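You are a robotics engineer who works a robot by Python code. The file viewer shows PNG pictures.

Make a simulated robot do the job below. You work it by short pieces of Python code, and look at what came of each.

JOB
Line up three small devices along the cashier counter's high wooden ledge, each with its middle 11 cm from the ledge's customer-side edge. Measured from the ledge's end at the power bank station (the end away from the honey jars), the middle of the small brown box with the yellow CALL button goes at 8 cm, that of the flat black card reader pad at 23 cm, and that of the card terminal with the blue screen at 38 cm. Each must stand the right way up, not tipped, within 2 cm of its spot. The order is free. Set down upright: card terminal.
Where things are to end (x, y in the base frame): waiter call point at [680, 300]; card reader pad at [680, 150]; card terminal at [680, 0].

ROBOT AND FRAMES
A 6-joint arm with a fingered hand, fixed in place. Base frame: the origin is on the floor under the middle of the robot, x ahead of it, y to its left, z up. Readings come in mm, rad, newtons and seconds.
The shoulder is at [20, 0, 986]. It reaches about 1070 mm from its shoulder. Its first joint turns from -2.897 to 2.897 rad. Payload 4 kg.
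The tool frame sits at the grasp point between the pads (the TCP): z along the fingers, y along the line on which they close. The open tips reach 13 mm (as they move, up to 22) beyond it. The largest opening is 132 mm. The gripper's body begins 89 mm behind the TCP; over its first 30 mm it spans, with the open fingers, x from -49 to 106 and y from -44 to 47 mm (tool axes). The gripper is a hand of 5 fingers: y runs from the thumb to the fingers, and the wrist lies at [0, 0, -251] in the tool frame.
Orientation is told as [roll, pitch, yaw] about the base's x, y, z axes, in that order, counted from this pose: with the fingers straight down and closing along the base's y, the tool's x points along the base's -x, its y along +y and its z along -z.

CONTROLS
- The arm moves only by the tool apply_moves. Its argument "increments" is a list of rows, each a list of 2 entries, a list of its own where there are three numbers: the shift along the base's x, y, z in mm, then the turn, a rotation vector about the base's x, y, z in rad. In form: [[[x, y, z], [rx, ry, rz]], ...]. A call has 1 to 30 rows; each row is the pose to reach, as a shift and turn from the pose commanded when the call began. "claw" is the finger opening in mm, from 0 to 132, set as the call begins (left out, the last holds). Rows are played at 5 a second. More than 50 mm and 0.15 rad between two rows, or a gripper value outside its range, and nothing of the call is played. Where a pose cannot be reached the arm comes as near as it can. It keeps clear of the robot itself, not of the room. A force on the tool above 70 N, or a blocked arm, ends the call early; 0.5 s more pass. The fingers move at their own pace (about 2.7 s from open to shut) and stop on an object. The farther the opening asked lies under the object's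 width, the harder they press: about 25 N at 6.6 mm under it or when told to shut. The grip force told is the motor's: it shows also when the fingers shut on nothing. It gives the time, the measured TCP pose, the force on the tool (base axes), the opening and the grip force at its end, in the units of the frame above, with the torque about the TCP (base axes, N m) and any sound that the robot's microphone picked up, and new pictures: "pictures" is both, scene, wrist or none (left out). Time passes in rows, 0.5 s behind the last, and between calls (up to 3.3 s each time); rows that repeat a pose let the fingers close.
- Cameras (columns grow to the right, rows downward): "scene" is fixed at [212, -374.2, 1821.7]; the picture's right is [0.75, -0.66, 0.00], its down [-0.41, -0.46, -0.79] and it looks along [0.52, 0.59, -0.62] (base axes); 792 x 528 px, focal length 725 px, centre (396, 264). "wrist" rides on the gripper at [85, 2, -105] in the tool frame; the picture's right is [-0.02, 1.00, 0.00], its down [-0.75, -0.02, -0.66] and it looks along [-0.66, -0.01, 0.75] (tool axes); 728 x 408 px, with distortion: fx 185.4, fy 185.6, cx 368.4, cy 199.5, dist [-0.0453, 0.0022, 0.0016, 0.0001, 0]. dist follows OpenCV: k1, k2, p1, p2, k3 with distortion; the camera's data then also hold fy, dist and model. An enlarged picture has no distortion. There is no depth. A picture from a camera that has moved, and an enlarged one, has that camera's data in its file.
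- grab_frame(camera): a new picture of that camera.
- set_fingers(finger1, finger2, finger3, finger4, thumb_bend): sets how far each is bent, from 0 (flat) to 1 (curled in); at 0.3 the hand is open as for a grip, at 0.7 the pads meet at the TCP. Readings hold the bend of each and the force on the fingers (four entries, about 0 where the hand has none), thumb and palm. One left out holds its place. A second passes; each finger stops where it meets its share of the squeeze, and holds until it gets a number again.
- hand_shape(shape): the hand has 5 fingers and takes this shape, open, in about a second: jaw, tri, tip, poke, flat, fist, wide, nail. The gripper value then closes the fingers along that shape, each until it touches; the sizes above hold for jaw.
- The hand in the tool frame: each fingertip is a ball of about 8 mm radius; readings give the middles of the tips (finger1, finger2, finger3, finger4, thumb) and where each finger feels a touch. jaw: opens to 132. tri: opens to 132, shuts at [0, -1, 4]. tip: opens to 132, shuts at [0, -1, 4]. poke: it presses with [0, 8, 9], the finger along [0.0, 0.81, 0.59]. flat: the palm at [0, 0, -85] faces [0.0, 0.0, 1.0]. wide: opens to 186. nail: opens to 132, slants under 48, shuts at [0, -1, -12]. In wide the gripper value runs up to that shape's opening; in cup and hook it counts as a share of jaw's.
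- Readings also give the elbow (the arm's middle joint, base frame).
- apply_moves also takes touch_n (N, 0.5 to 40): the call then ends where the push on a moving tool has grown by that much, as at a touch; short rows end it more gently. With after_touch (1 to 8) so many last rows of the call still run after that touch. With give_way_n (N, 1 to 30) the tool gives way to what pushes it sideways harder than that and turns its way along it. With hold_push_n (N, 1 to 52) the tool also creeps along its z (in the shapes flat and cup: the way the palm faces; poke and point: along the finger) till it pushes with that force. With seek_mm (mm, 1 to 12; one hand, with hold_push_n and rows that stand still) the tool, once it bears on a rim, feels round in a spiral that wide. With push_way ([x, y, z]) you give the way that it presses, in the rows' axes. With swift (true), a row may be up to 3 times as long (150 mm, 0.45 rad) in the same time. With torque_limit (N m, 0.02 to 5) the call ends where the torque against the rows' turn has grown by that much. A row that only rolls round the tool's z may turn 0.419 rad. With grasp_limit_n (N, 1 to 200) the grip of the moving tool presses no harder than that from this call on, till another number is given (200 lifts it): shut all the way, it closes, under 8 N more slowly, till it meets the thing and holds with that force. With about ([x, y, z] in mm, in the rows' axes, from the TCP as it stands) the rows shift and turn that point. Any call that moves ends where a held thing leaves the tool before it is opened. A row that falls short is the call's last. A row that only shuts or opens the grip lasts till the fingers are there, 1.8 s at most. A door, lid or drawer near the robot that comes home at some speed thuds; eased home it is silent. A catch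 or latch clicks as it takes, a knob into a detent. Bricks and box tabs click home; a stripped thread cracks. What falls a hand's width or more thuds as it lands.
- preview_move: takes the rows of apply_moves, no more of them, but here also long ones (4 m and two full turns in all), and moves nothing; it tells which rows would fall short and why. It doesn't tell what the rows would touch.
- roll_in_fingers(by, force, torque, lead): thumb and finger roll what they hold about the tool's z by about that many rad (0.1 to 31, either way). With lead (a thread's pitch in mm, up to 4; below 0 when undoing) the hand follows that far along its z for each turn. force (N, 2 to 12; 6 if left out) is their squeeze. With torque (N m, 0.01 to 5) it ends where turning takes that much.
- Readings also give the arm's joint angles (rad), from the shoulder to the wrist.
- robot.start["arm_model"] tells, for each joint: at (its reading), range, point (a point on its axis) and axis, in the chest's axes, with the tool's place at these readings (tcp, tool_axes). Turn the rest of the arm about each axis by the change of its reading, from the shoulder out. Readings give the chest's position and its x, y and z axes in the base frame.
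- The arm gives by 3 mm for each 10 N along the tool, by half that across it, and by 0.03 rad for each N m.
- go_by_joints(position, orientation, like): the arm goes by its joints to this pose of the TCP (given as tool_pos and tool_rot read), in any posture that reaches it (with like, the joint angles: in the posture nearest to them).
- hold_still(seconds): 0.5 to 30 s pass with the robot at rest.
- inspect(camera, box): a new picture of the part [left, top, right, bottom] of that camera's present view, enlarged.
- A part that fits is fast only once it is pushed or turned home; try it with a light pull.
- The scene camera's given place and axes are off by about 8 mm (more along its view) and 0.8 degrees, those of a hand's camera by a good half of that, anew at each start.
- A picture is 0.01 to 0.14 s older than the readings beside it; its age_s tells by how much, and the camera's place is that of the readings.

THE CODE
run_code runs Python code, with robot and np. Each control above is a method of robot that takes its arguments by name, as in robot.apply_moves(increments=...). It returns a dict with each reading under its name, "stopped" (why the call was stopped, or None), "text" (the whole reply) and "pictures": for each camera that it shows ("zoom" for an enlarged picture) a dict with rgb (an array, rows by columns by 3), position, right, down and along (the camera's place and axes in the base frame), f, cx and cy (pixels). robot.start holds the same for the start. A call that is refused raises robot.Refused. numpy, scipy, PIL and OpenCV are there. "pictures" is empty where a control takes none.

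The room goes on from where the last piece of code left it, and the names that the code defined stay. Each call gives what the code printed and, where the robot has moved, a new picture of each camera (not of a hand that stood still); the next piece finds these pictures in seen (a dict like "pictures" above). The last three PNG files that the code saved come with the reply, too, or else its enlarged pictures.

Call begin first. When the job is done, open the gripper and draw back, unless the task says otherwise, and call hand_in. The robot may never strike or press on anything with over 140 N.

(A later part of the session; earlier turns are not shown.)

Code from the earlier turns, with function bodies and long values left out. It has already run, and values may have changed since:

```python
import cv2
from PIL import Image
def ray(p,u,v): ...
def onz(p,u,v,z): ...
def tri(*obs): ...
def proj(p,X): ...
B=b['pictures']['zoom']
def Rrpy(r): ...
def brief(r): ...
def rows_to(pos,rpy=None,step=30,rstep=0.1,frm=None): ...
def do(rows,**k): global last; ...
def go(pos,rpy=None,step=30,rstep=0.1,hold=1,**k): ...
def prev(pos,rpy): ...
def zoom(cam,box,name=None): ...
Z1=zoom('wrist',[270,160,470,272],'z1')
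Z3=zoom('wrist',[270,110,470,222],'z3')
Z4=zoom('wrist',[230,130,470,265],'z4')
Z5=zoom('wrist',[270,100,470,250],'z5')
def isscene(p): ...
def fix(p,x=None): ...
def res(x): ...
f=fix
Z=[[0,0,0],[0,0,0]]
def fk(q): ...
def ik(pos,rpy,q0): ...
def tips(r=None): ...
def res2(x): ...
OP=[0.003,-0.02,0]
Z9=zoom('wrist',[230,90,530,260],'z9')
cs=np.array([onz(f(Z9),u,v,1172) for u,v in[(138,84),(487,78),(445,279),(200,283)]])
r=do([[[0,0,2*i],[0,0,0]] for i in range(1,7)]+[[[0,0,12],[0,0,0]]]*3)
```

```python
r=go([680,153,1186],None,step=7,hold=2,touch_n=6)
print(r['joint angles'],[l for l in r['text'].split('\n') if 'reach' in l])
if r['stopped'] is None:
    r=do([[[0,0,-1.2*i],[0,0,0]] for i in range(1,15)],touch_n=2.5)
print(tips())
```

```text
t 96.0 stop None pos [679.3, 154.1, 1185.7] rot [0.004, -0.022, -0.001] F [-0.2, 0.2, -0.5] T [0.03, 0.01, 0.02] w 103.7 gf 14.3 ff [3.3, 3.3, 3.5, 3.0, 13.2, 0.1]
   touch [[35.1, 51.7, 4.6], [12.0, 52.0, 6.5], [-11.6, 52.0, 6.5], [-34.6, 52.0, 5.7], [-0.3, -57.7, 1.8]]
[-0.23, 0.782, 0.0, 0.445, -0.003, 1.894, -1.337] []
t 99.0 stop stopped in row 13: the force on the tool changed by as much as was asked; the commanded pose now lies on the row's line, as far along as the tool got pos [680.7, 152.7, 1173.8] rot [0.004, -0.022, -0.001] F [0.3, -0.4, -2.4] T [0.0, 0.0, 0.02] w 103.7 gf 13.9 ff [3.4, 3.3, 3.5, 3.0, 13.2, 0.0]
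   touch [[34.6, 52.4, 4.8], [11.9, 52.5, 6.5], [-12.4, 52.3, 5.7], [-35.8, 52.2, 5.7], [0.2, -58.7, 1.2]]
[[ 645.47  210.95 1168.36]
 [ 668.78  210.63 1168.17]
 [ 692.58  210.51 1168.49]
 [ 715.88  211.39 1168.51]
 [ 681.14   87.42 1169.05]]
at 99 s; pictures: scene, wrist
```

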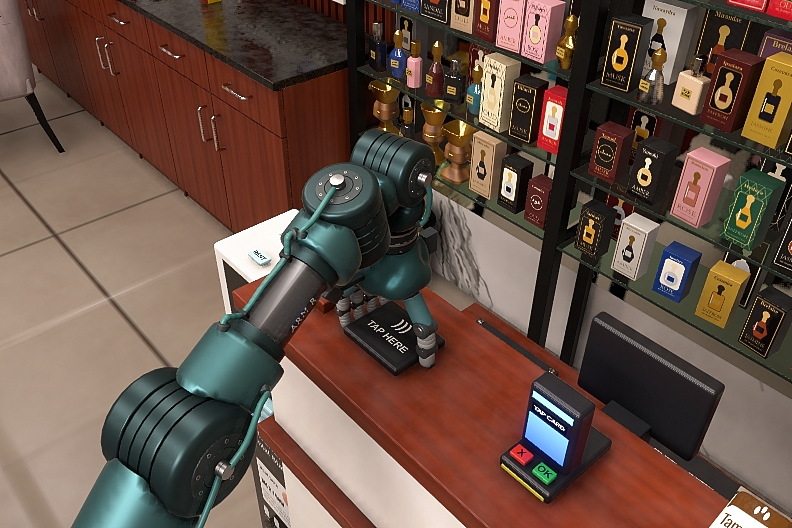

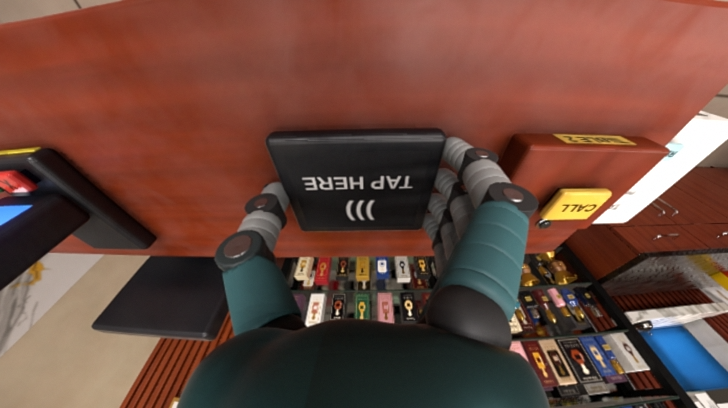

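```python
r=do([[[0,0,-0.7],[0,0,0]]]*4);print(r.get('mean force'))
r=do([Z]*7,claw=130)
print(tips())
r=do([[[0,-1,3],[0,0,0]],[[-2,-1.5,10],[0,-0.01,0]],[[-10,-1.5,22],[0,-0.025,0]],[[-25,-1.5,38],[0,-0.04,0]],[[-45,-1.5,58],[0,-0.06,0]],[[-70,-1.5,80],[0,-0.08,0]],[[-70,-1.5,80],[0,-0.08,0]]],touch_n=6,pictures='wrist')
Z11=zoom('wrist',[230,90,530,260],'z8')
```

```text
t 99.9 stop None pos [680.8, 152.7, 1173.6] rot [0.006, -0.022, -0.003] F [0.3, 0.9, -1.2] T [0.04, 0.04, 0.01] w 103.7 gf 13.9 ff [4.1, 3.3, 3.4, 3.0, 13.1, 0.1]
   touch [[34.4, 53.8, 7.4], [11.6, 51.8, 5.6], [-12.7, 52.0, 6.3], [-34.7, 52.3, 5.8], [0.2, -58.0, 1.3]]
[-0.09, -0.14, -0.62]
t 102.5 stop None pos [678.6, 153.8, 1172.8] rot [0.004, -0.022, -0.003] F [0.1, 0.8, 1.1] T [0.01, -0.02, -0.02] w 130.4 gf 0.1 ff [0.2, 0.0, 0.0, 0.0, 0.1, 0.0]
[[ 643.44  226.93 1166.81]
 [ 666.85  226.06 1166.72]
 [ 691.63  226.38 1167.97]
 [ 713.65  226.72 1167.06]
 [ 678.24   78.71 1170.  ]]
t 107.4 stop None pos [610.4, 154.5, 1254.6] rot [0.007, -0.098, 0.002] F [1.1, -0.3, 0.5] T [0.01, 0.01, 0.0] w 130.4 gf 0.0 ff [0.0, 0.0, 0.1, 0.1, 0.0, 0.1]
at 107 s; pictures: scene, wrist, z8.png
```

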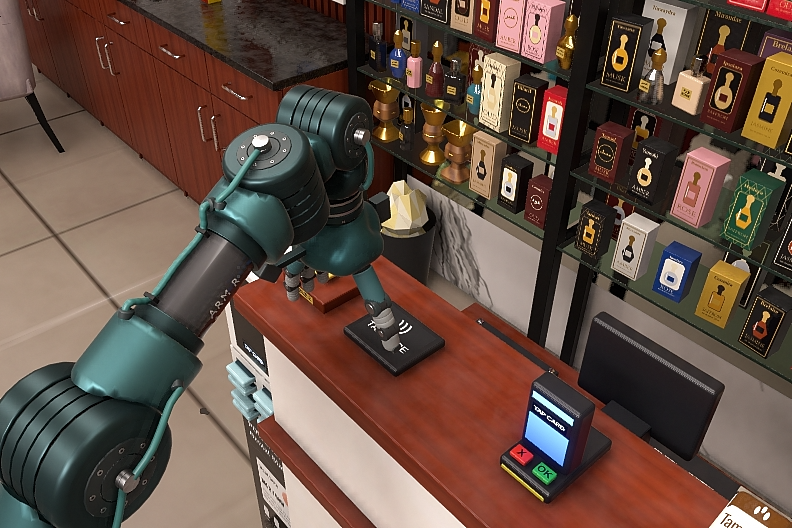

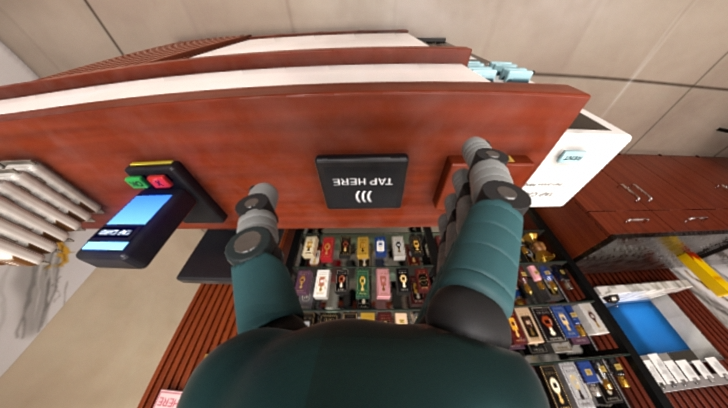

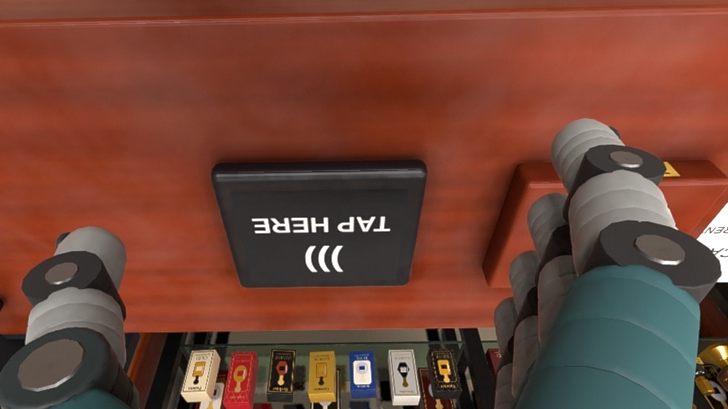

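```python
cs=np.array([onz(f(Z11),u,v,1172) for u,v in[(211,172),(427,168),(408,284),(241,287)]]);print(cs,cs.mean(0))
print('term base bottom',[onz(f(B),u,v,1162) for u,v in[(449,381),(574,486),(742,337)]])
print('term base',[onz(f(B),u,v,1179) for u,v in[(448,360),(576,465),(744,315)]])
print('term top',tri((f(B),535,163),(f(Z4),381,321),(f(Z5),463,281)),tri((f(B),662,260),(f(Z4),267,321),(f(Z5),347,282)),tri((f(B),700,219),(f(Z4),270,347),(f(Z5),349,309)),tri((f(B),575,136),(f(Z4),381,347),(f(Z5),460,307)))
qn=[0.1,0.2,0,1.3,0,0.9,-1.5]
for pos in ([560,0,1330],[600,-110,1310],[680,-110,1243],[666,3,1255]):
    print(pos,ik(np.array(pos),[0,-0.9,0],qn))
r=go([545,60,1310],[0.01,-0.1,0],step=25,hold=0)
r=go([545,0,1330],[0,-0.1,0],step=20,hold=1)
S1=zoom('scene',[480,360,630,510],'s1')
Z12=zoom('wrist',[230,110,470,245],'z12')
```

```text
[[ 635.91   97.69 1172.  ]
 [ 635.94  204.24 1172.  ]
 [ 724.32  204.32 1172.  ]
 [ 724.91   96.19 1172.  ]] [ 680.27  150.61 1172.  ]
term base bottom [array([ 639.38,  -78.76, 1162.  ]), array([ 639.89, -146.46, 1162.  ]), array([ 753.53, -146.44, 1162.  ])]
term base [array([ 636.25,  -78.8 , 1179.  ]), array([ 637.29, -146.61, 1179.  ]), array([ 750.34, -145.83, 1179.  ])]
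term top (array([ 673.4,  -80.2, 1273.1]), [1.0, 0.7, 1.5]) (array([ 670.7, -144.3, 1274.6]), [0.6, 0.8, 1.3]) (array([ 691.3, -144.7, 1280.2]), [2.1, 1.0, 1.1]) (array([ 694.5,  -81.2, 1276.8]), [0.8, 0.6, 0.3])
[560, 0, 1330] (array([-0.  , -0.12,  0.  ,  1.68,  0.  ,  0.68, -1.57]), np.float64(1.3553070746171761e-11))
[600, -110, 1310] (array([ 0.35,  0.01,  0.  ,  1.6 , -0.34,  0.64, -1.59]), np.float64(2.9458984602805427e-13))
[680, -110, 1243] (array([ 0.27,  0.17,  0.  ,  1.58, -0.24,  0.49, -1.63]), np.float64(1.724283806417089e-13))
[666, 3, 1255] (array([-0.01,  0.11,  0.  ,  1.63,  0.01,  0.5 , -1.57]), np.float64(3.061040299691503e-13))
t 109.2 stop None pos [544.6, 57.4, 1308.1] rot [0.007, -0.098, 0.001] F [0.1, -0.3, 0.9] T [0.02, -0.02, 0.01] w 130.4 gf 0.2 ff [0.0, 0.0, 0.0, 0.0, 0.0, 0.0]
t 110.3 stop None pos [543.7, -2.5, 1329.8] rot [-0.003, -0.101, 0.002] F [0.1, -0.6, -1.1] T [0.0, 0.03, 0.01] w 130.4 gf 0.2 ff [0.0, 0.1, 0.1, 0.1, 0.0, 0.0]
at 110 s; pictures: scene, wrist, s1.png, z12.png
```

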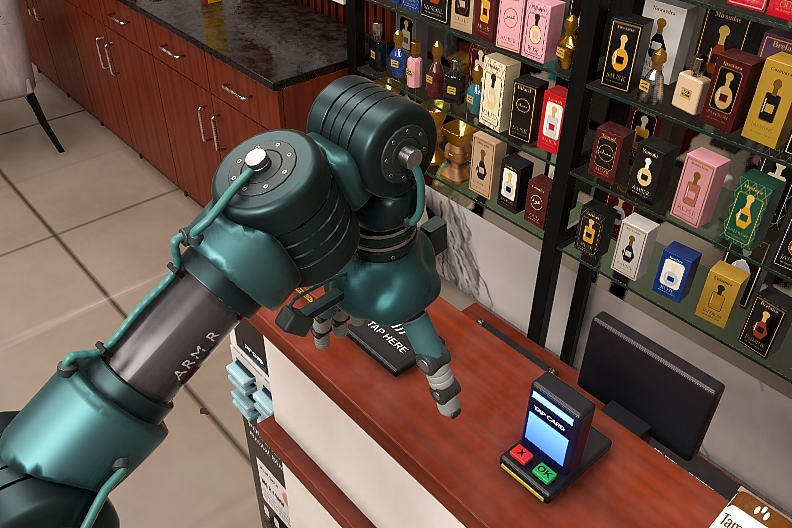

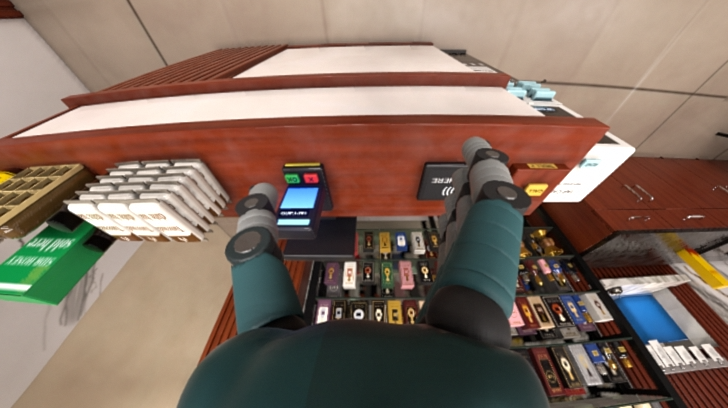

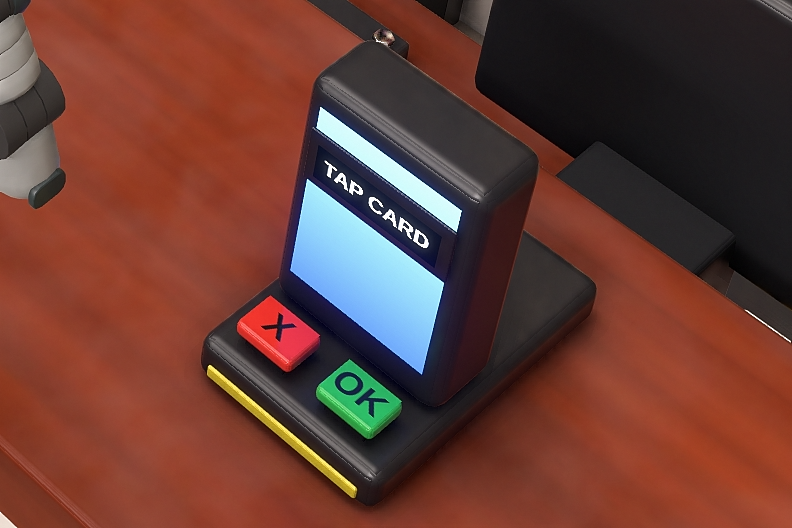

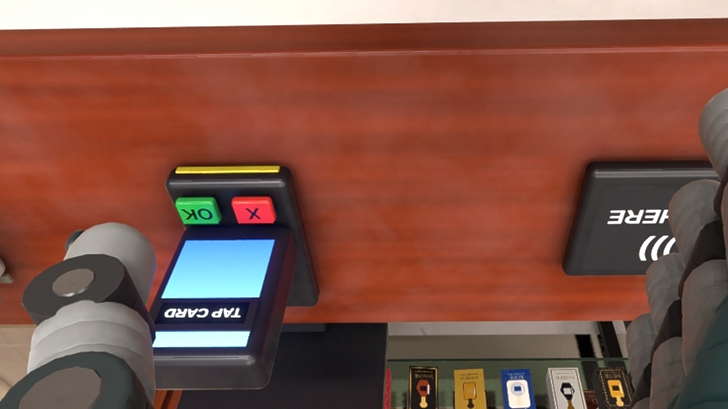

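```python
def drawbox(p,boxes,name):
    im=np.ascontiguousarray(p['rgb'].copy());q=f(p)
    for (x0,x1,y0,y1,z0,z1),col in boxes:
        c=[(x,y,z) for x in(x0,x1) for y in(y0,y1) for z in(z0,z1)]
        for i in range(8):
            for j in range(i):
                if bin(i^j).count('1')==1:
                    cv2.line(im,tuple(int(round(t)) for t in proj(q,c[i])),tuple(int(round(t)) for t in proj(q,c[j])),col,1,cv2.LINE_AA)
    Image.fromarray(im).save(name+'.png')
bx=[((635,755,-148,-78,1160,1180),(0,255,0)),((667,697,-146,-80,1180,1280),(255,255,0))]
drawbox(S1,bx,'o1');drawbox(Z12,bx,'o2')
r=robot.hand_shape(shape='tri');last=r
r=go([545,0,1330],[0,-0.9,0],rstep=0.05,hold=2)
print(r['joint angles'])
```

```text
t 114.9 stop None pos [545.3, 1.4, 1331.3] rot [0.008, -0.904, -0.008] F [0.4, -0.2, -0.1] T [0.02, 0.0, 0.0] w 131.8 gf 0.0 ff [0.0, 0.0, 0.0, 0.1, 0.0, 0.1]
[-0.005, -0.152, 0.0, 1.709, 0.005, 0.681, -1.566]
at 115 s; pictures: scene, wrist, o1.png, o2.png
```

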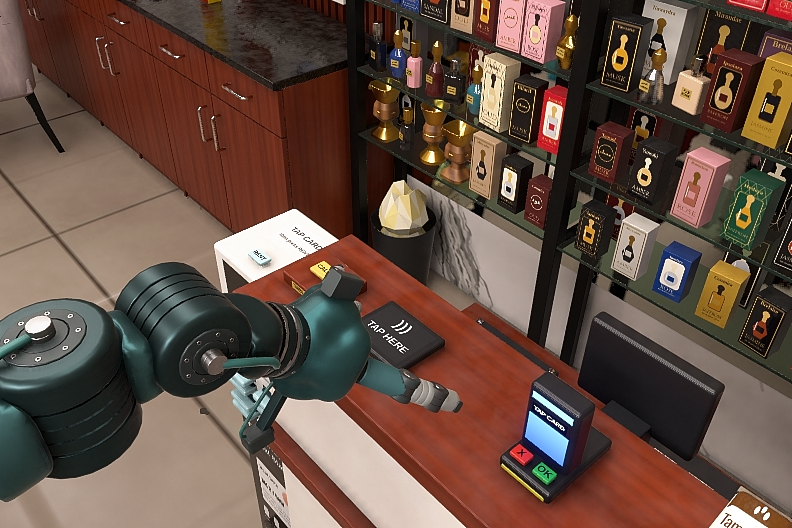

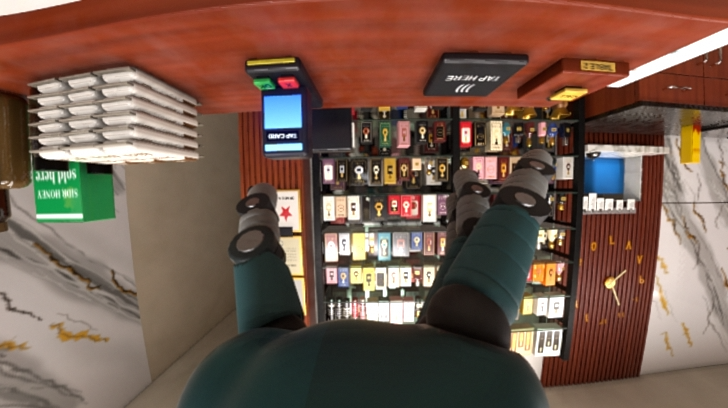

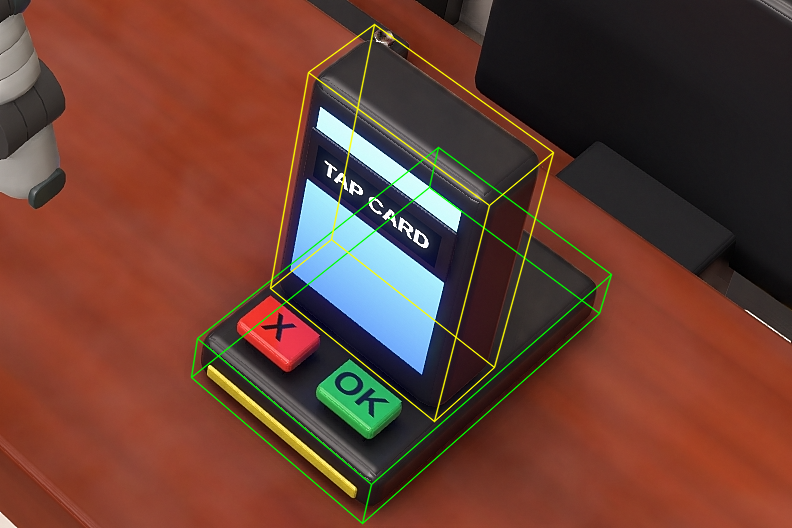

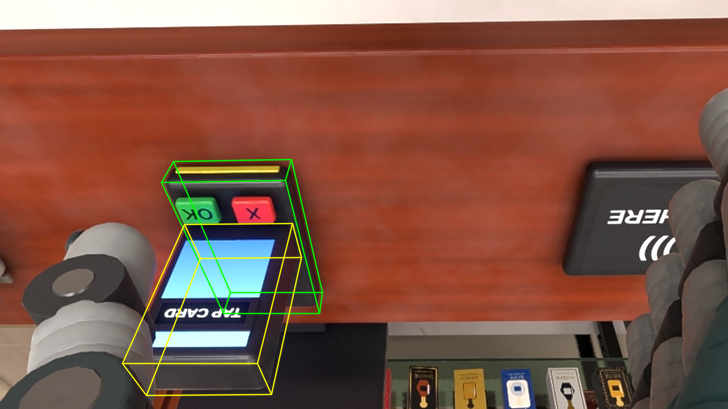

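```python
OT=[0,-0.9,0]
r=go([580,-110,1295],OT,step=20,hold=1)
r=go([630,-110,1265],OT,step=10,hold=2,touch_n=5,pictures='both')
Z13=zoom('wrist',[230,90,530,260],'z13')
drawbox(Z13,bx,'z13')
print(r['joint angles'],tips())
```

```text
t 116.8 stop None pos [580.6, -109.4, 1294.3] rot [-0.003, -0.895, 0.004] F [-0.4, 0.0, -0.6] T [0.04, 0.01, 0.01] w 131.8 gf 0.1 ff [0.0, 0.0, 0.1, 0.1, 0.0, 0.0]
t 119.6 stop None pos [629.8, -109.5, 1268.1] rot [0.007, -0.9, -0.008] F [-0.7, -0.6, 0.1] T [0.01, -0.03, -0.01] w 131.8 gf 0.0 ff [0.0, 0.1, 0.1, 0.1, 0.1, 0.0]
[0.318, 0.068, 0.0, 1.655, -0.288, 0.525, -1.62] [[ 600.06   -7.14 1247.8 ]
 [ 626.32  -35.24 1256.4 ]
 [ 642.01  -35.26 1274.08]
 [ 642.37   -7.58 1303.2 ]
 [ 632.29 -186.   1265.51]]
at 120 s; pictures: scene, wrist, z13.png
```

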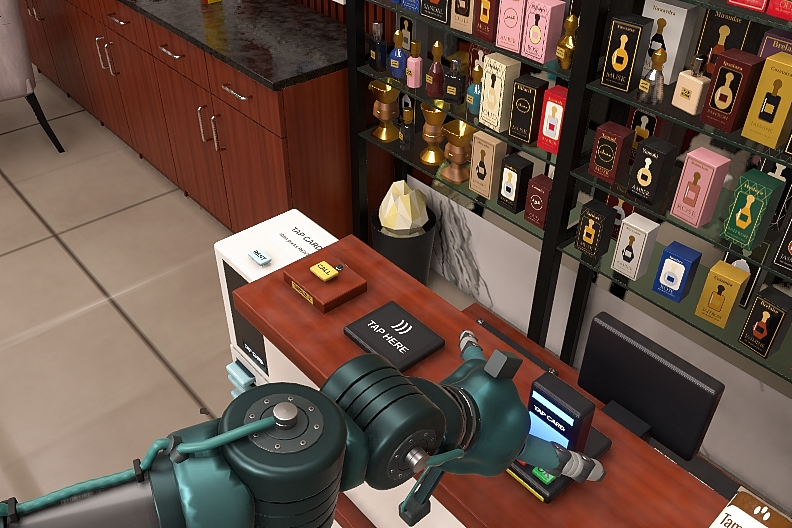

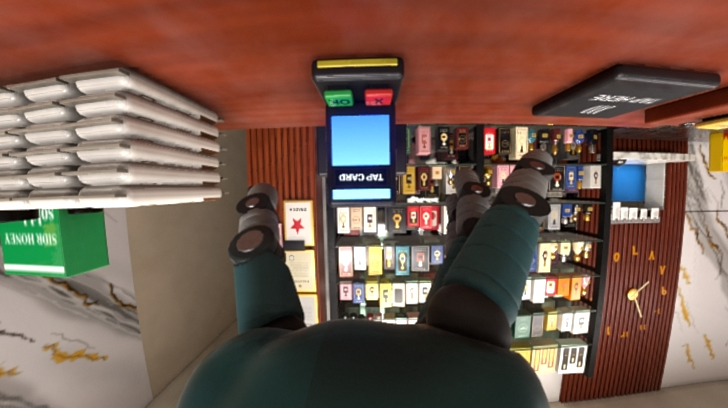

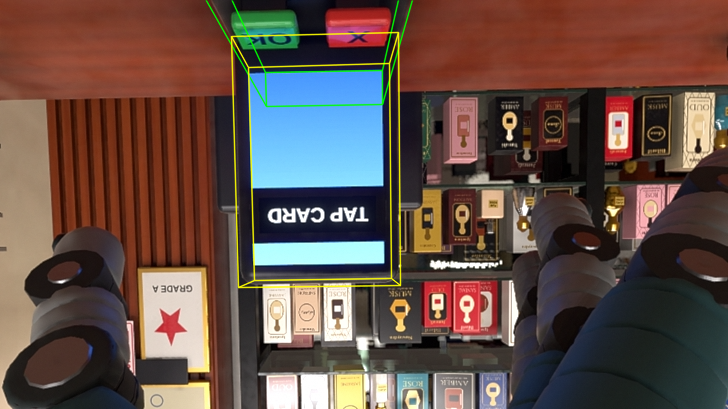

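```python
r=go([678.5,-111,1243],OT,step=6,hold=2,touch_n=4)
r=go([678.5,-111,1243],OT,hold=5,claw=82,pictures='both')
print(tips())
Z14=zoom('wrist',[230,90,530,290],'z13')
S2=zoom('scene',[480,360,630,510],'s1')
```

```text
t 122.5 stop None pos [678.8, -110.4, 1240.0] rot [-0.001, -0.907, 0.011] F [-0.1, 0.9, 0.1] T [0.0, 0.02, 0.0] w 131.8 gf 0.0 ff [0.1, 0.0, 0.0, 0.0, 0.0, 0.1]
t 124.1 stop None pos [678.0, -112.4, 1244.5] rot [-0.002, -0.896, 0.002] F [-0.8, -0.1, 0.2] T [0.0, -0.03, 0.03] w 83.8 gf 0.0 ff [0.0, 0.0, 0.0, 0.1, 0.0, 0.0]
[[ 648.72  -11.34 1223.2 ]
 [ 673.68  -63.42 1231.87]
 [ 688.97  -65.19 1251.14]
 [ 690.4   -10.25 1278.98]
 [ 679.84 -167.5  1242.35]]
at 124 s; pictures: scene, wrist, z13.png, s1.png
```

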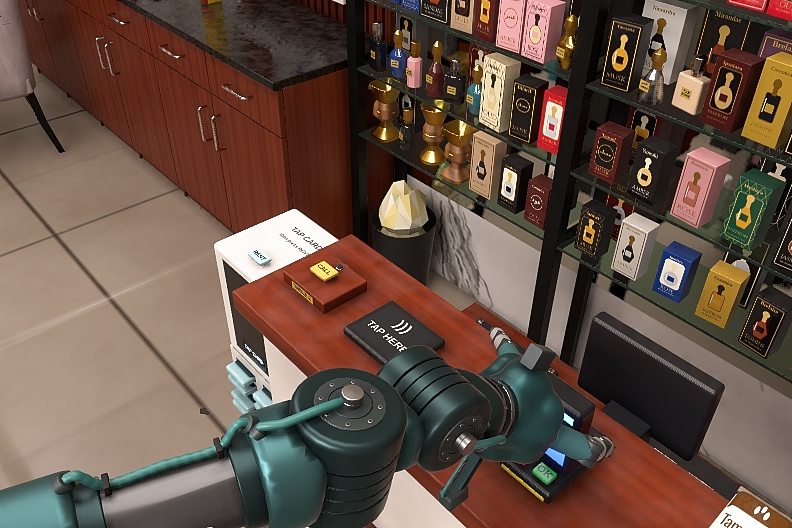

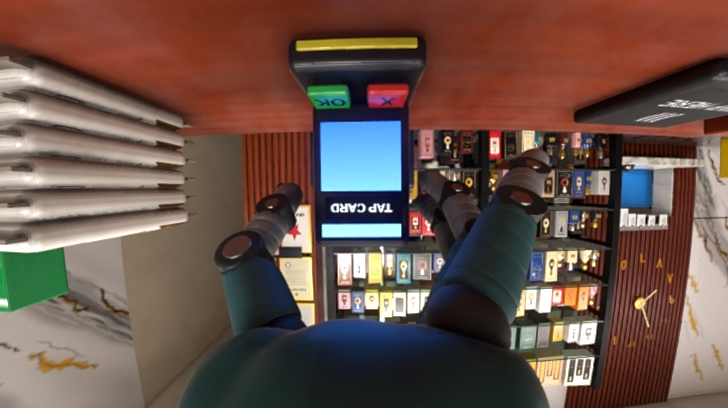

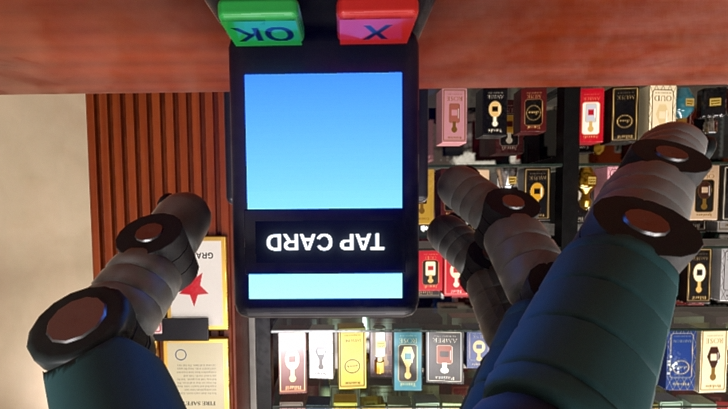

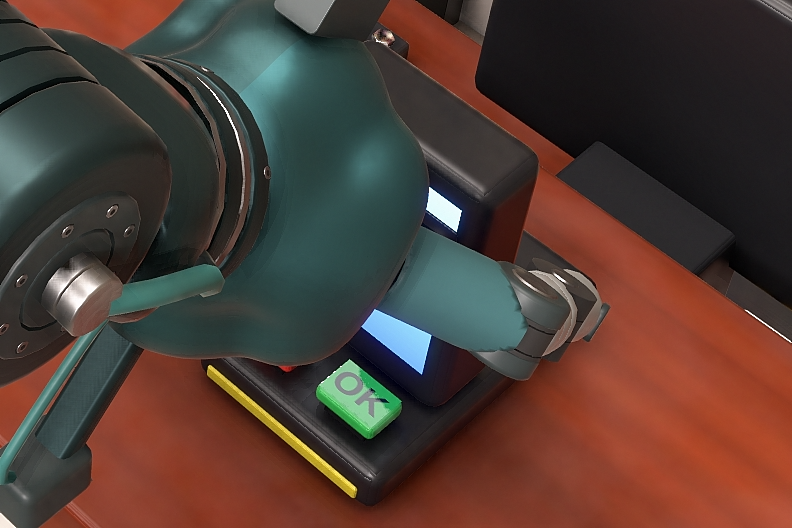

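```python
r=do([[[1,2,-0.5],[0,0,0]]]*3)
r=do([Z]*8,claw=50,grasp_limit_n=20)
print(tips(),r.get('mean force'),r['fingertips'])
Z15=zoom('wrist',[230,20,530,260],'z13')
```

```text
t 124.9 stop None pos [679.2, -110.5, 1242.4] rot [-0.002, -0.896, 0.002] F [-0.3, -0.1, -0.1] T [0.01, -0.01, 0.01] w 82.4 gf 0.1 ff [0.0, 0.0, 0.1, 0.1, 0.1, 0.0]
t 127.5 stop None pos [679.4, -110.7, 1242.3] rot [-0.002, -0.893, -0.008] F [0.2, -0.3, 0.2] T [0.03, -0.04, 0.02] w 59.7 gf 19.9 ff [0.0, 9.9, 9.4, 0.0, 19.3, 0.1]
   touch [None, [12.3, 30.7, 4.9], [-12.3, 31.1, 5.4], None, [0.9, -35.1, 3.1]]
[[ 659.78  -26.34 1213.32]
 [ 676.05  -75.38 1230.34]
 [ 690.85  -75.2  1249.36]
 [ 700.87  -23.27 1269.74]
 [ 681.6  -152.63 1240.  ]] [0.1, -0.13, 0.01] [[35.3, 84.2, 2.2], [11.6, 35.3, 4.6], [-12.5, 35.6, 4.2], [-34.4, 87.6, -1.2], [0.2, -41.9, 3.5]]
at 128 s; pictures: scene, wrist, z13.png
```

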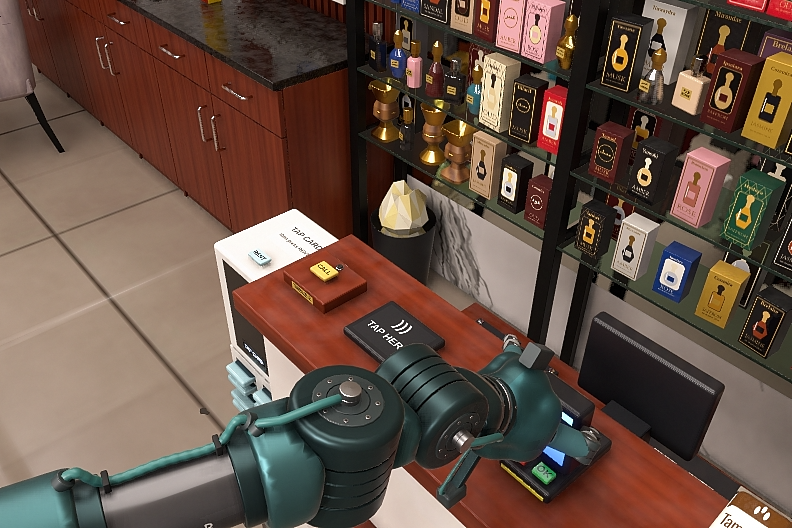

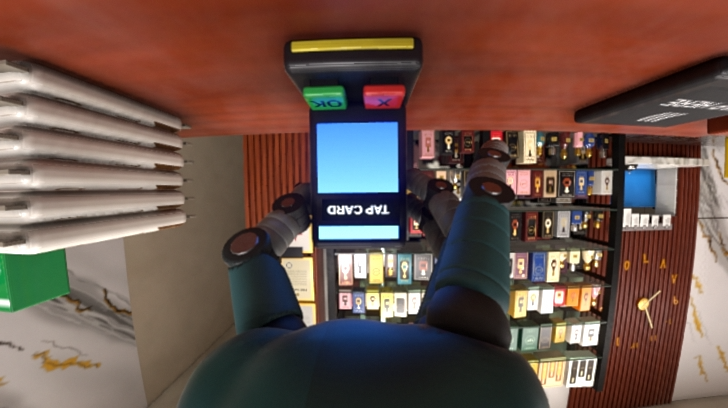

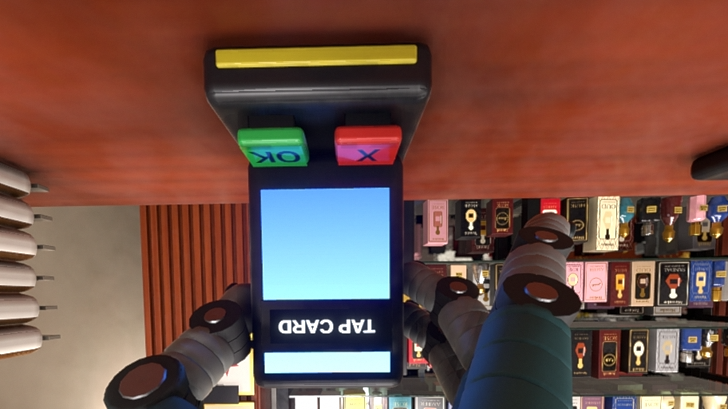

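```python
pick=np.array(last['tool_pos'])
r=do([[[0,0,2*i],[0,0,0]] for i in range(1,8)]+[[[0,0,14],[0,0,0]]]*4)
print(r.get('mean force'),tips())
Z16=zoom('wrist',[230,20,530,260],'z13')
S2=zoom('scene',[480,360,630,510],'s1')
```

```text
t 129.8 stop None pos [679.4, -112.1, 1256.0] rot [-0.002, -0.893, -0.01] F [0.6, 0.0, -3.7] T [-0.02, 0.07, -0.01] w 59.6 gf 19.9 ff [0.0, 9.7, 9.4, 0.0, 19.1, 0.1]
   touch [None, [12.4, 31.1, 5.5], [-11.5, 31.1, 4.8], None, [0.6, -35.1, 3.6]]
[-0.01, 0.06, -3.94] [[ 660.36  -28.81 1227.06]
 [ 676.78  -76.18 1242.61]
 [ 690.92  -76.62 1263.06]
 [ 701.05  -24.71 1283.44]
 [ 681.52 -154.03 1253.7 ]]
at 130 s; pictures: scene, wrist, z13.png, s1.png
```

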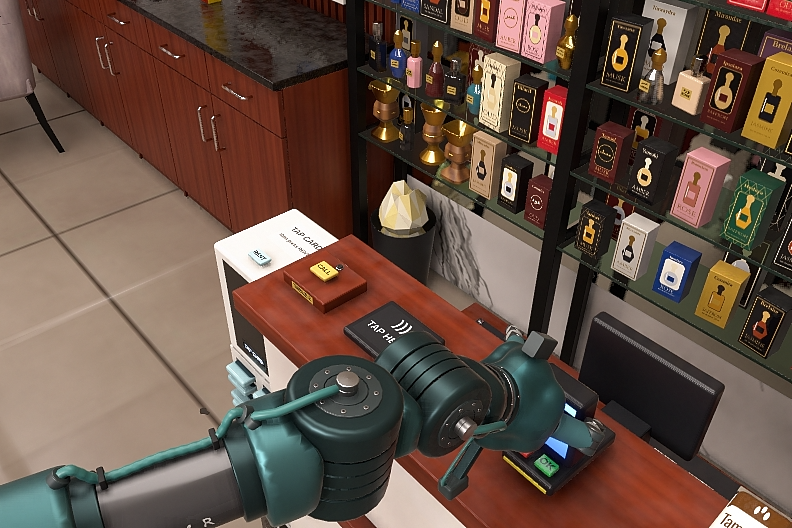

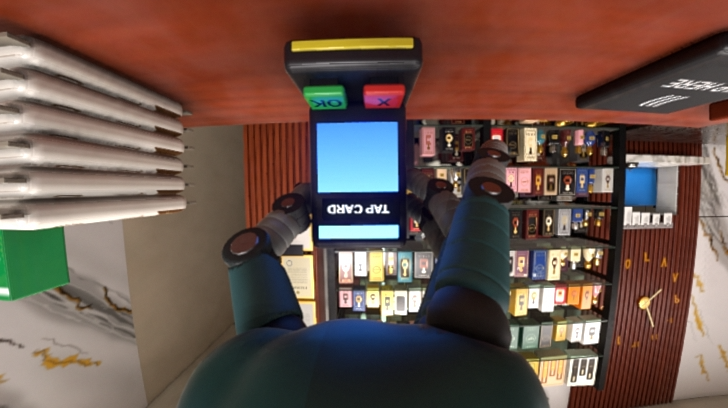

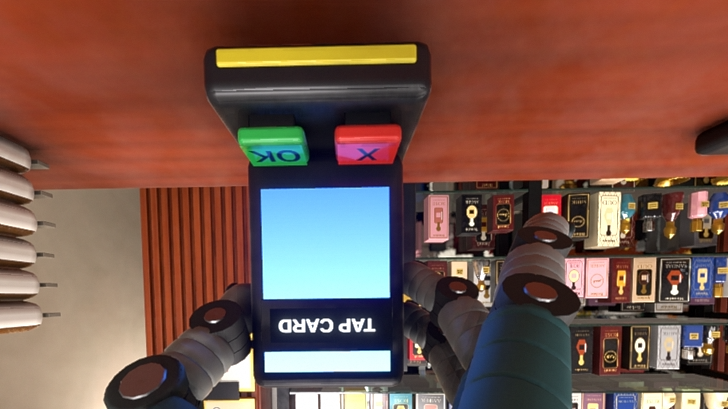

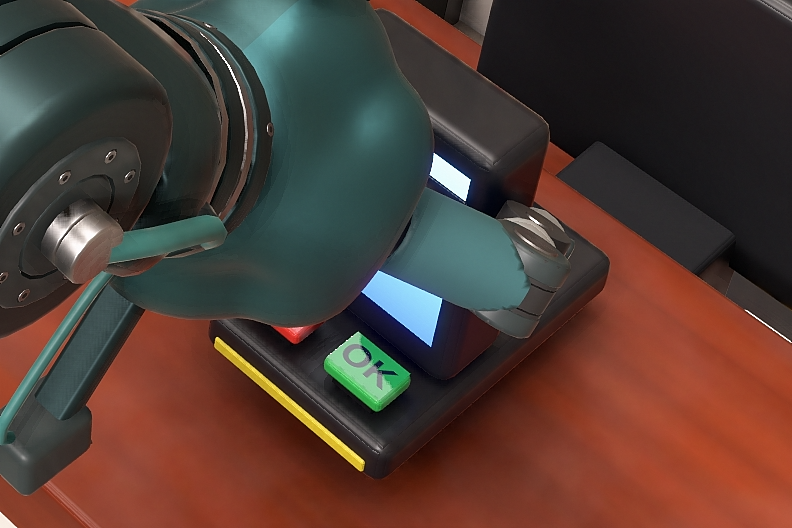

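```python
r=go([664.4,3.2,1256],None,step=7,hold=2,touch_n=6)
print(r['joint angles'],[l for l in r['text'].split('\n') if 'reach' in l])
if r['stopped'] is None:
    r=do([[[0,0,-1.2*i],[0,0,0]] for i in range(1,16)],touch_n=4)
    r=do([Z]*4);print(r.get('mean force'))
Z17=zoom('wrist',[230,20,530,260],'z13')
```

```text
t 134.9 stop None pos [665.1, 6.4, 1255.6] rot [-0.002, -0.893, -0.01] F [0.3, 0.7, -3.9] T [0.01, 0.04, -0.06] w 59.6 gf 19.3 ff [0.0, 9.8, 9.4, 0.0, 19.0, 0.1]
   touch [None, [12.0, 30.8, 5.9], [-12.2, 31.0, 4.6], None, [0.1, -34.7, 2.2]]
[-0.024, 0.108, 0.0, 1.628, 0.031, 0.511, -1.566] []
t 138.3 stop stopped in row 14: the force on the tool changed by as much as was asked; the commanded pose now lies on the row's line, as far along as the tool got pos [664.3, 5.0, 1243.0] rot [0.001, -0.892, -0.008] F [-0.2, 0.2, -2.5] T [0.0, 0.02, -0.01] w 59.6 gf 20.3 ff [0.0, 9.8, 9.3, 0.1, 19.1, 0.0]
   touch [None, [12.0, 30.0, 6.3], [-13.0, 30.9, 5.4], None, [0.0, -35.2, 3.0]]
t 139.3 stop None pos [664.5, 5.0, 1242.9] rot [-0.001, -0.894, -0.01] F [0.4, -1.0, -4.9] T [0.04, 0.02, -0.01] w 59.8 gf 20.2 ff [0.0, 10.5, 9.4, 0.0, 19.9, 0.0]
   touch [None, [12.7, 30.8, 5.1], [-12.1, 31.0, 5.9], None, [-0.2, -34.9, 3.0]]
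[-0.17, -0.11, -3.07]
at 139 s; pictures: scene, wrist, z13.png
```

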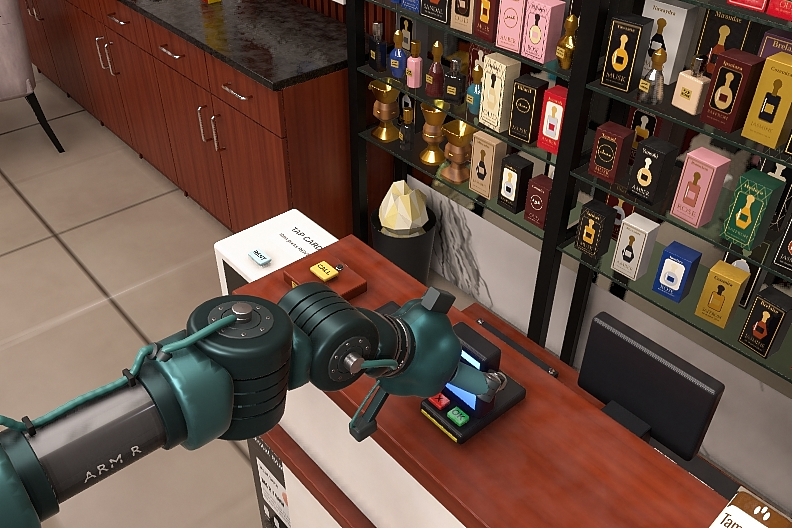

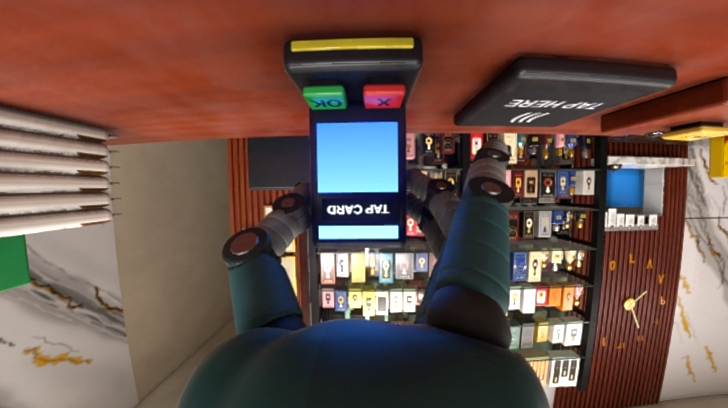

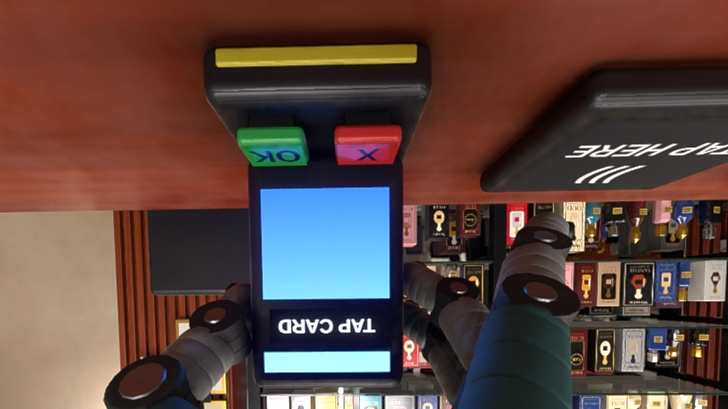

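```python
for i in range(4):
    r=do([[[0,0,-0.6],[0,0,0]]]*5);m=r.get('mean force');print(m)
    if m[2]>-0.7: break
```

```text
t 140.4 stop None pos [664.5, 5.2, 1243.0] rot [-0.001, -0.894, -0.01] F [-0.2, -0.2, -4.4] T [0.04, -0.03, 0.01] w 59.8 gf 19.8 ff [0.0, 10.4, 9.4, 0.0, 19.8, 0.1]
   touch [None, [12.4, 31.4, 4.7], [-11.8, 30.5, 5.1], None, [-0.3, -34.6, 2.8]]
[-0.21, -0.03, -3.98]
t 141.5 stop None pos [664.8, 5.2, 1242.7] rot [-0.001, -0.896, -0.008] F [0.4, -1.0, -1.7] T [0.03, 0.0, 0.0] w 59.8 gf 20.1 ff [0.1, 10.5, 9.4, 0.0, 19.9, 0.0]
   touch [None, [11.1, 31.6, 5.0], [-11.7, 30.3, 4.3], None, [0.4, -35.0, 3.1]]
[0.24, 0.39, -1.69]
t 142.6 stop None pos [663.7, 5.0, 1242.8] rot [-0.001, -0.896, -0.008] F [2.5, -1.3, -0.4] T [0.04, -0.04, 0.0] w 59.8 gf 20.0 ff [0.1, 10.5, 9.2, 0.1, 20.3, 0.0]
   touch [None, [12.3, 30.7, 5.2], [-11.5, 30.8, 4.9], None, [0.2, -35.3, 3.0]]
[0.42, -0.48, -0.98]
t 143.7 stop None pos [663.7, 4.9, 1242.6] rot [-0.001, -0.896, -0.008] F [1.1, -0.1, 2.3] T [-0.05, -0.06, -0.02] w 59.8 gf 19.8 ff [0.1, 10.6, 9.4, 0.0, 20.3, 0.0]
   touch [None, [12.0, 31.1, 4.9], [-12.1, 31.2, 4.9], None, [-0.3, -34.8, 3.1]]
[0.68, -0.32, 2.41]
at 144 s; pictures: scene, wrist
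```

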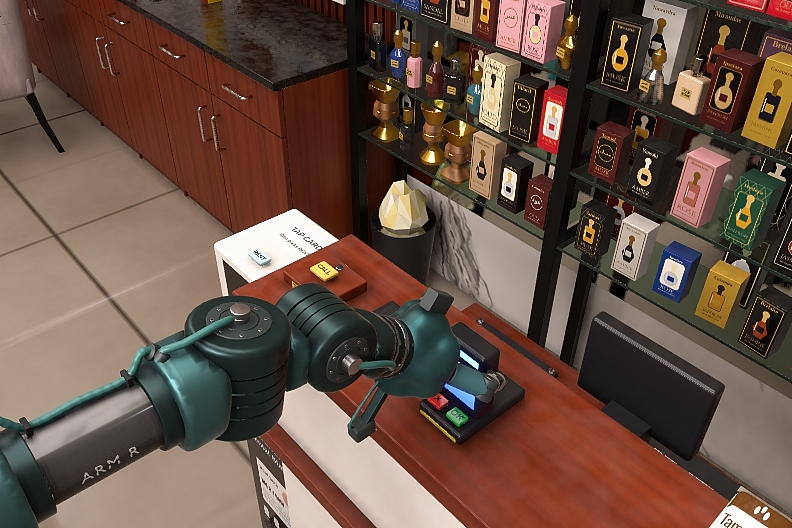

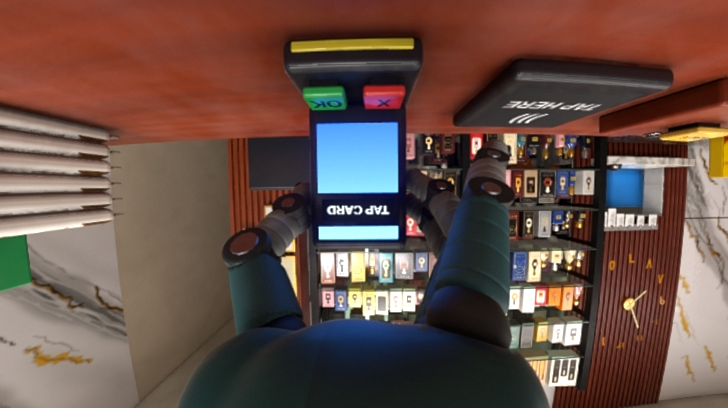

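```python
r=do([Z]*10,claw=132)
print(tips())
assert r['gripper_width']>125
r=go([590,4,1300],None,step=8,hold=1,touch_n=5)
r=go([530,4,1335],None,step=20,hold=1,pictures='both')
```

```text
t 148.9 stop None pos [663.8, 5.0, 1242.9] rot [-0.001, -0.894, -0.008] F [-0.7, 0.2, -0.2] T [0.01, -0.01, 0.0] w 131.5 gf 0.2 ff [0.1, 0.1, 0.0, 0.0, 0.1, 0.0]
[[ 633.2   107.16 1223.75]
 [ 660.48   78.72 1229.62]
 [ 675.52   78.9  1248.97]
 [ 677.96  106.6  1277.07]
 [ 665.22  -71.52 1240.76]]
t 153.1 stop None pos [591.1, 4.5, 1297.4] rot [-0.001, -0.894, -0.008] F [0.0, 0.1, 0.3] T [0.02, -0.02, -0.01] w 131.5 gf 0.2 ff [0.1, 0.1, 0.0, 0.0, 0.0, 0.0]
t 154.4 stop None pos [528.8, 5.6, 1335.3] rot [-0.001, -0.896, -0.008] F [0.1, 0.3, 0.3] T [0.0, 0.03, -0.01] w 131.5 gf 0.0 ff [0.1, 0.0, 0.1, 0.1, 0.1, 0.0]
at 154 s; pictures: scene, wrist
```

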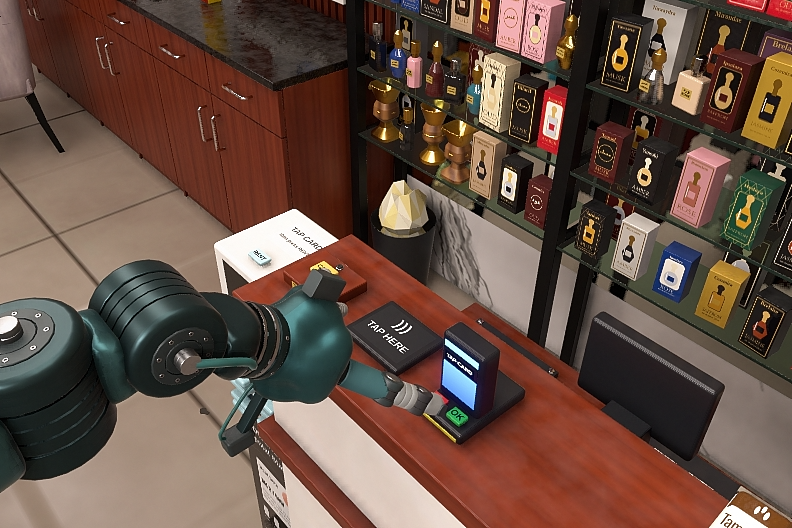

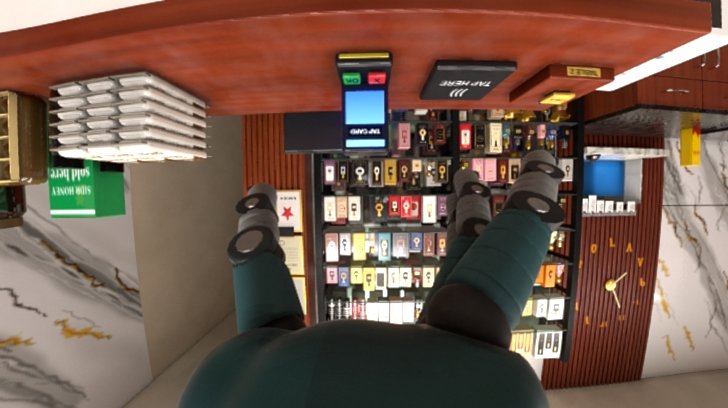

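```python
r=go([470,0,1345],[0,0,0],step=20,rstep=0.05,hold=1)
r=robot.hand_shape(shape='jaw');last=r
r=go([450,130,1345],[0,0,0],step=20,hold=2)
Zf=zoom('wrist',[260,165,480,289])
r=go([340,170,1345],[0,0,0],step=20,hold=2)
Sf=zoom('scene',[220,215,580,455])
tg=[((640,720,250,350,1160,1180),(0,255,0)),((635,725,95,205,1160,1174),(0,255,0)),((620,740,-35,35,1160,1180),(0,255,0)),((652,682,-33,33,1180,1280),(255,255,0))]
Image.fromarray(Sf['rgb']).save('f0.png')
drawbox(Sf,tg,'f1');drawbox(Zf,tg,'f2')
```

```text
t 158.4 stop None pos [470.2, -2.1, 1345.0] rot [-0.001, -0.001, 0.001] F [0.4, -0.1, 0.2] T [0.02, 0.05, 0.0] w 131.5 gf 0.1 ff [0.1, 0.2, 0.0, 0.0, 0.1, 0.1]
t 161.7 stop None pos [450.6, 130.5, 1345.0] rot [0.007, 0.001, -0.001] F [0.2, 0.5, -0.2] T [0.04, 0.0, 0.02] w 131.4 gf 0.0 ff [0.0, 0.1, 0.0, 0.0, 0.1, 0.0]
t 163.8 stop None pos [340.6, 169.7, 1344.5] rot [0.0, 0.005, 0.0] F [-0.4, 0.4, -0.6] T [0.02, 0.0, 0.01] w 131.4 gf 0.1 ff [0.1, 0.0, 0.0, 0.0, 0.1, 0.0]
at 164 s; pictures: scene, wrist, f0.png, f1.png, f2.png
```

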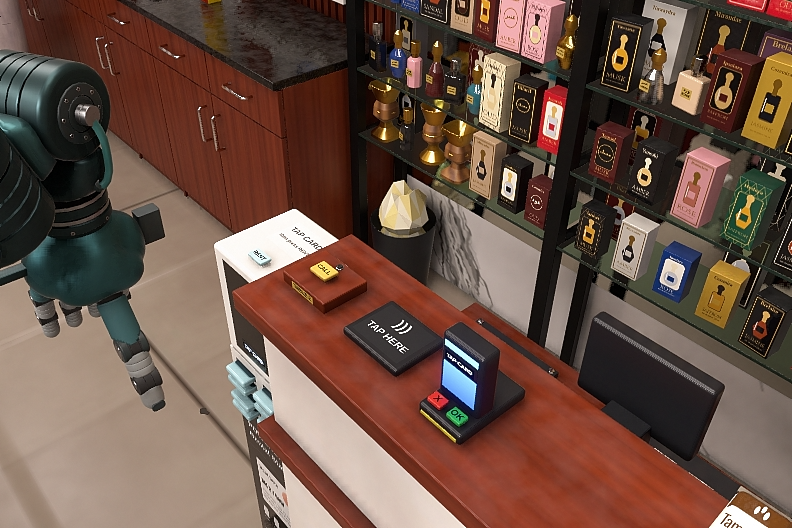

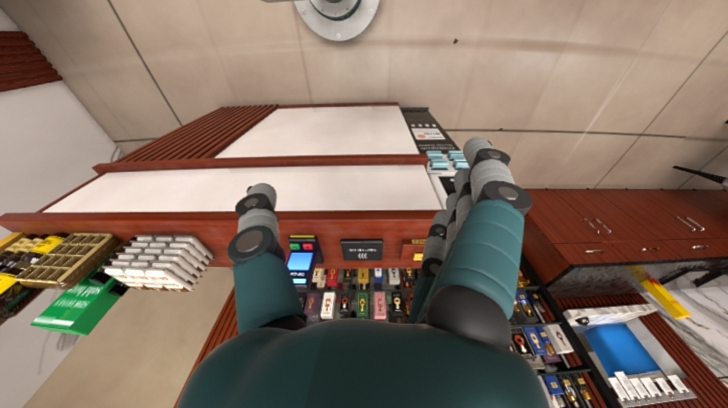

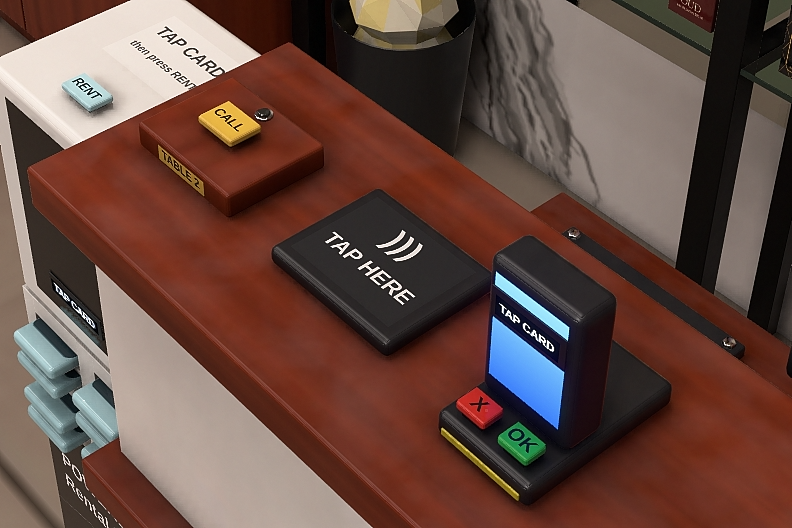

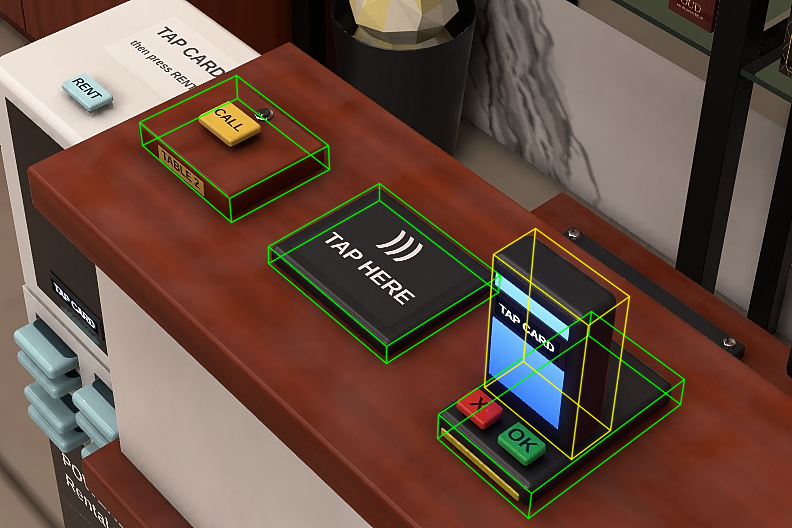

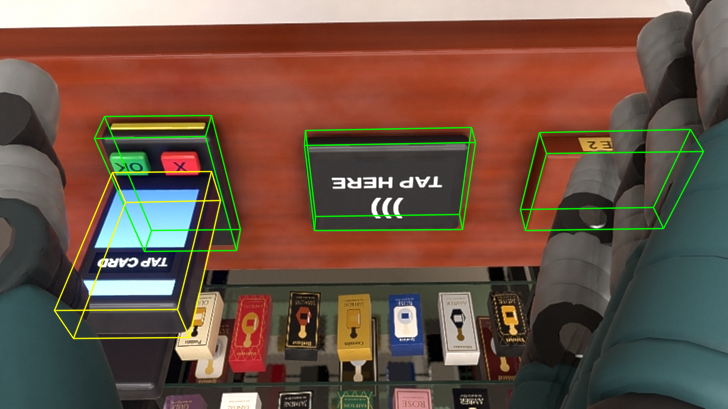

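Request:
hand_in()

```text
Handed in.
```

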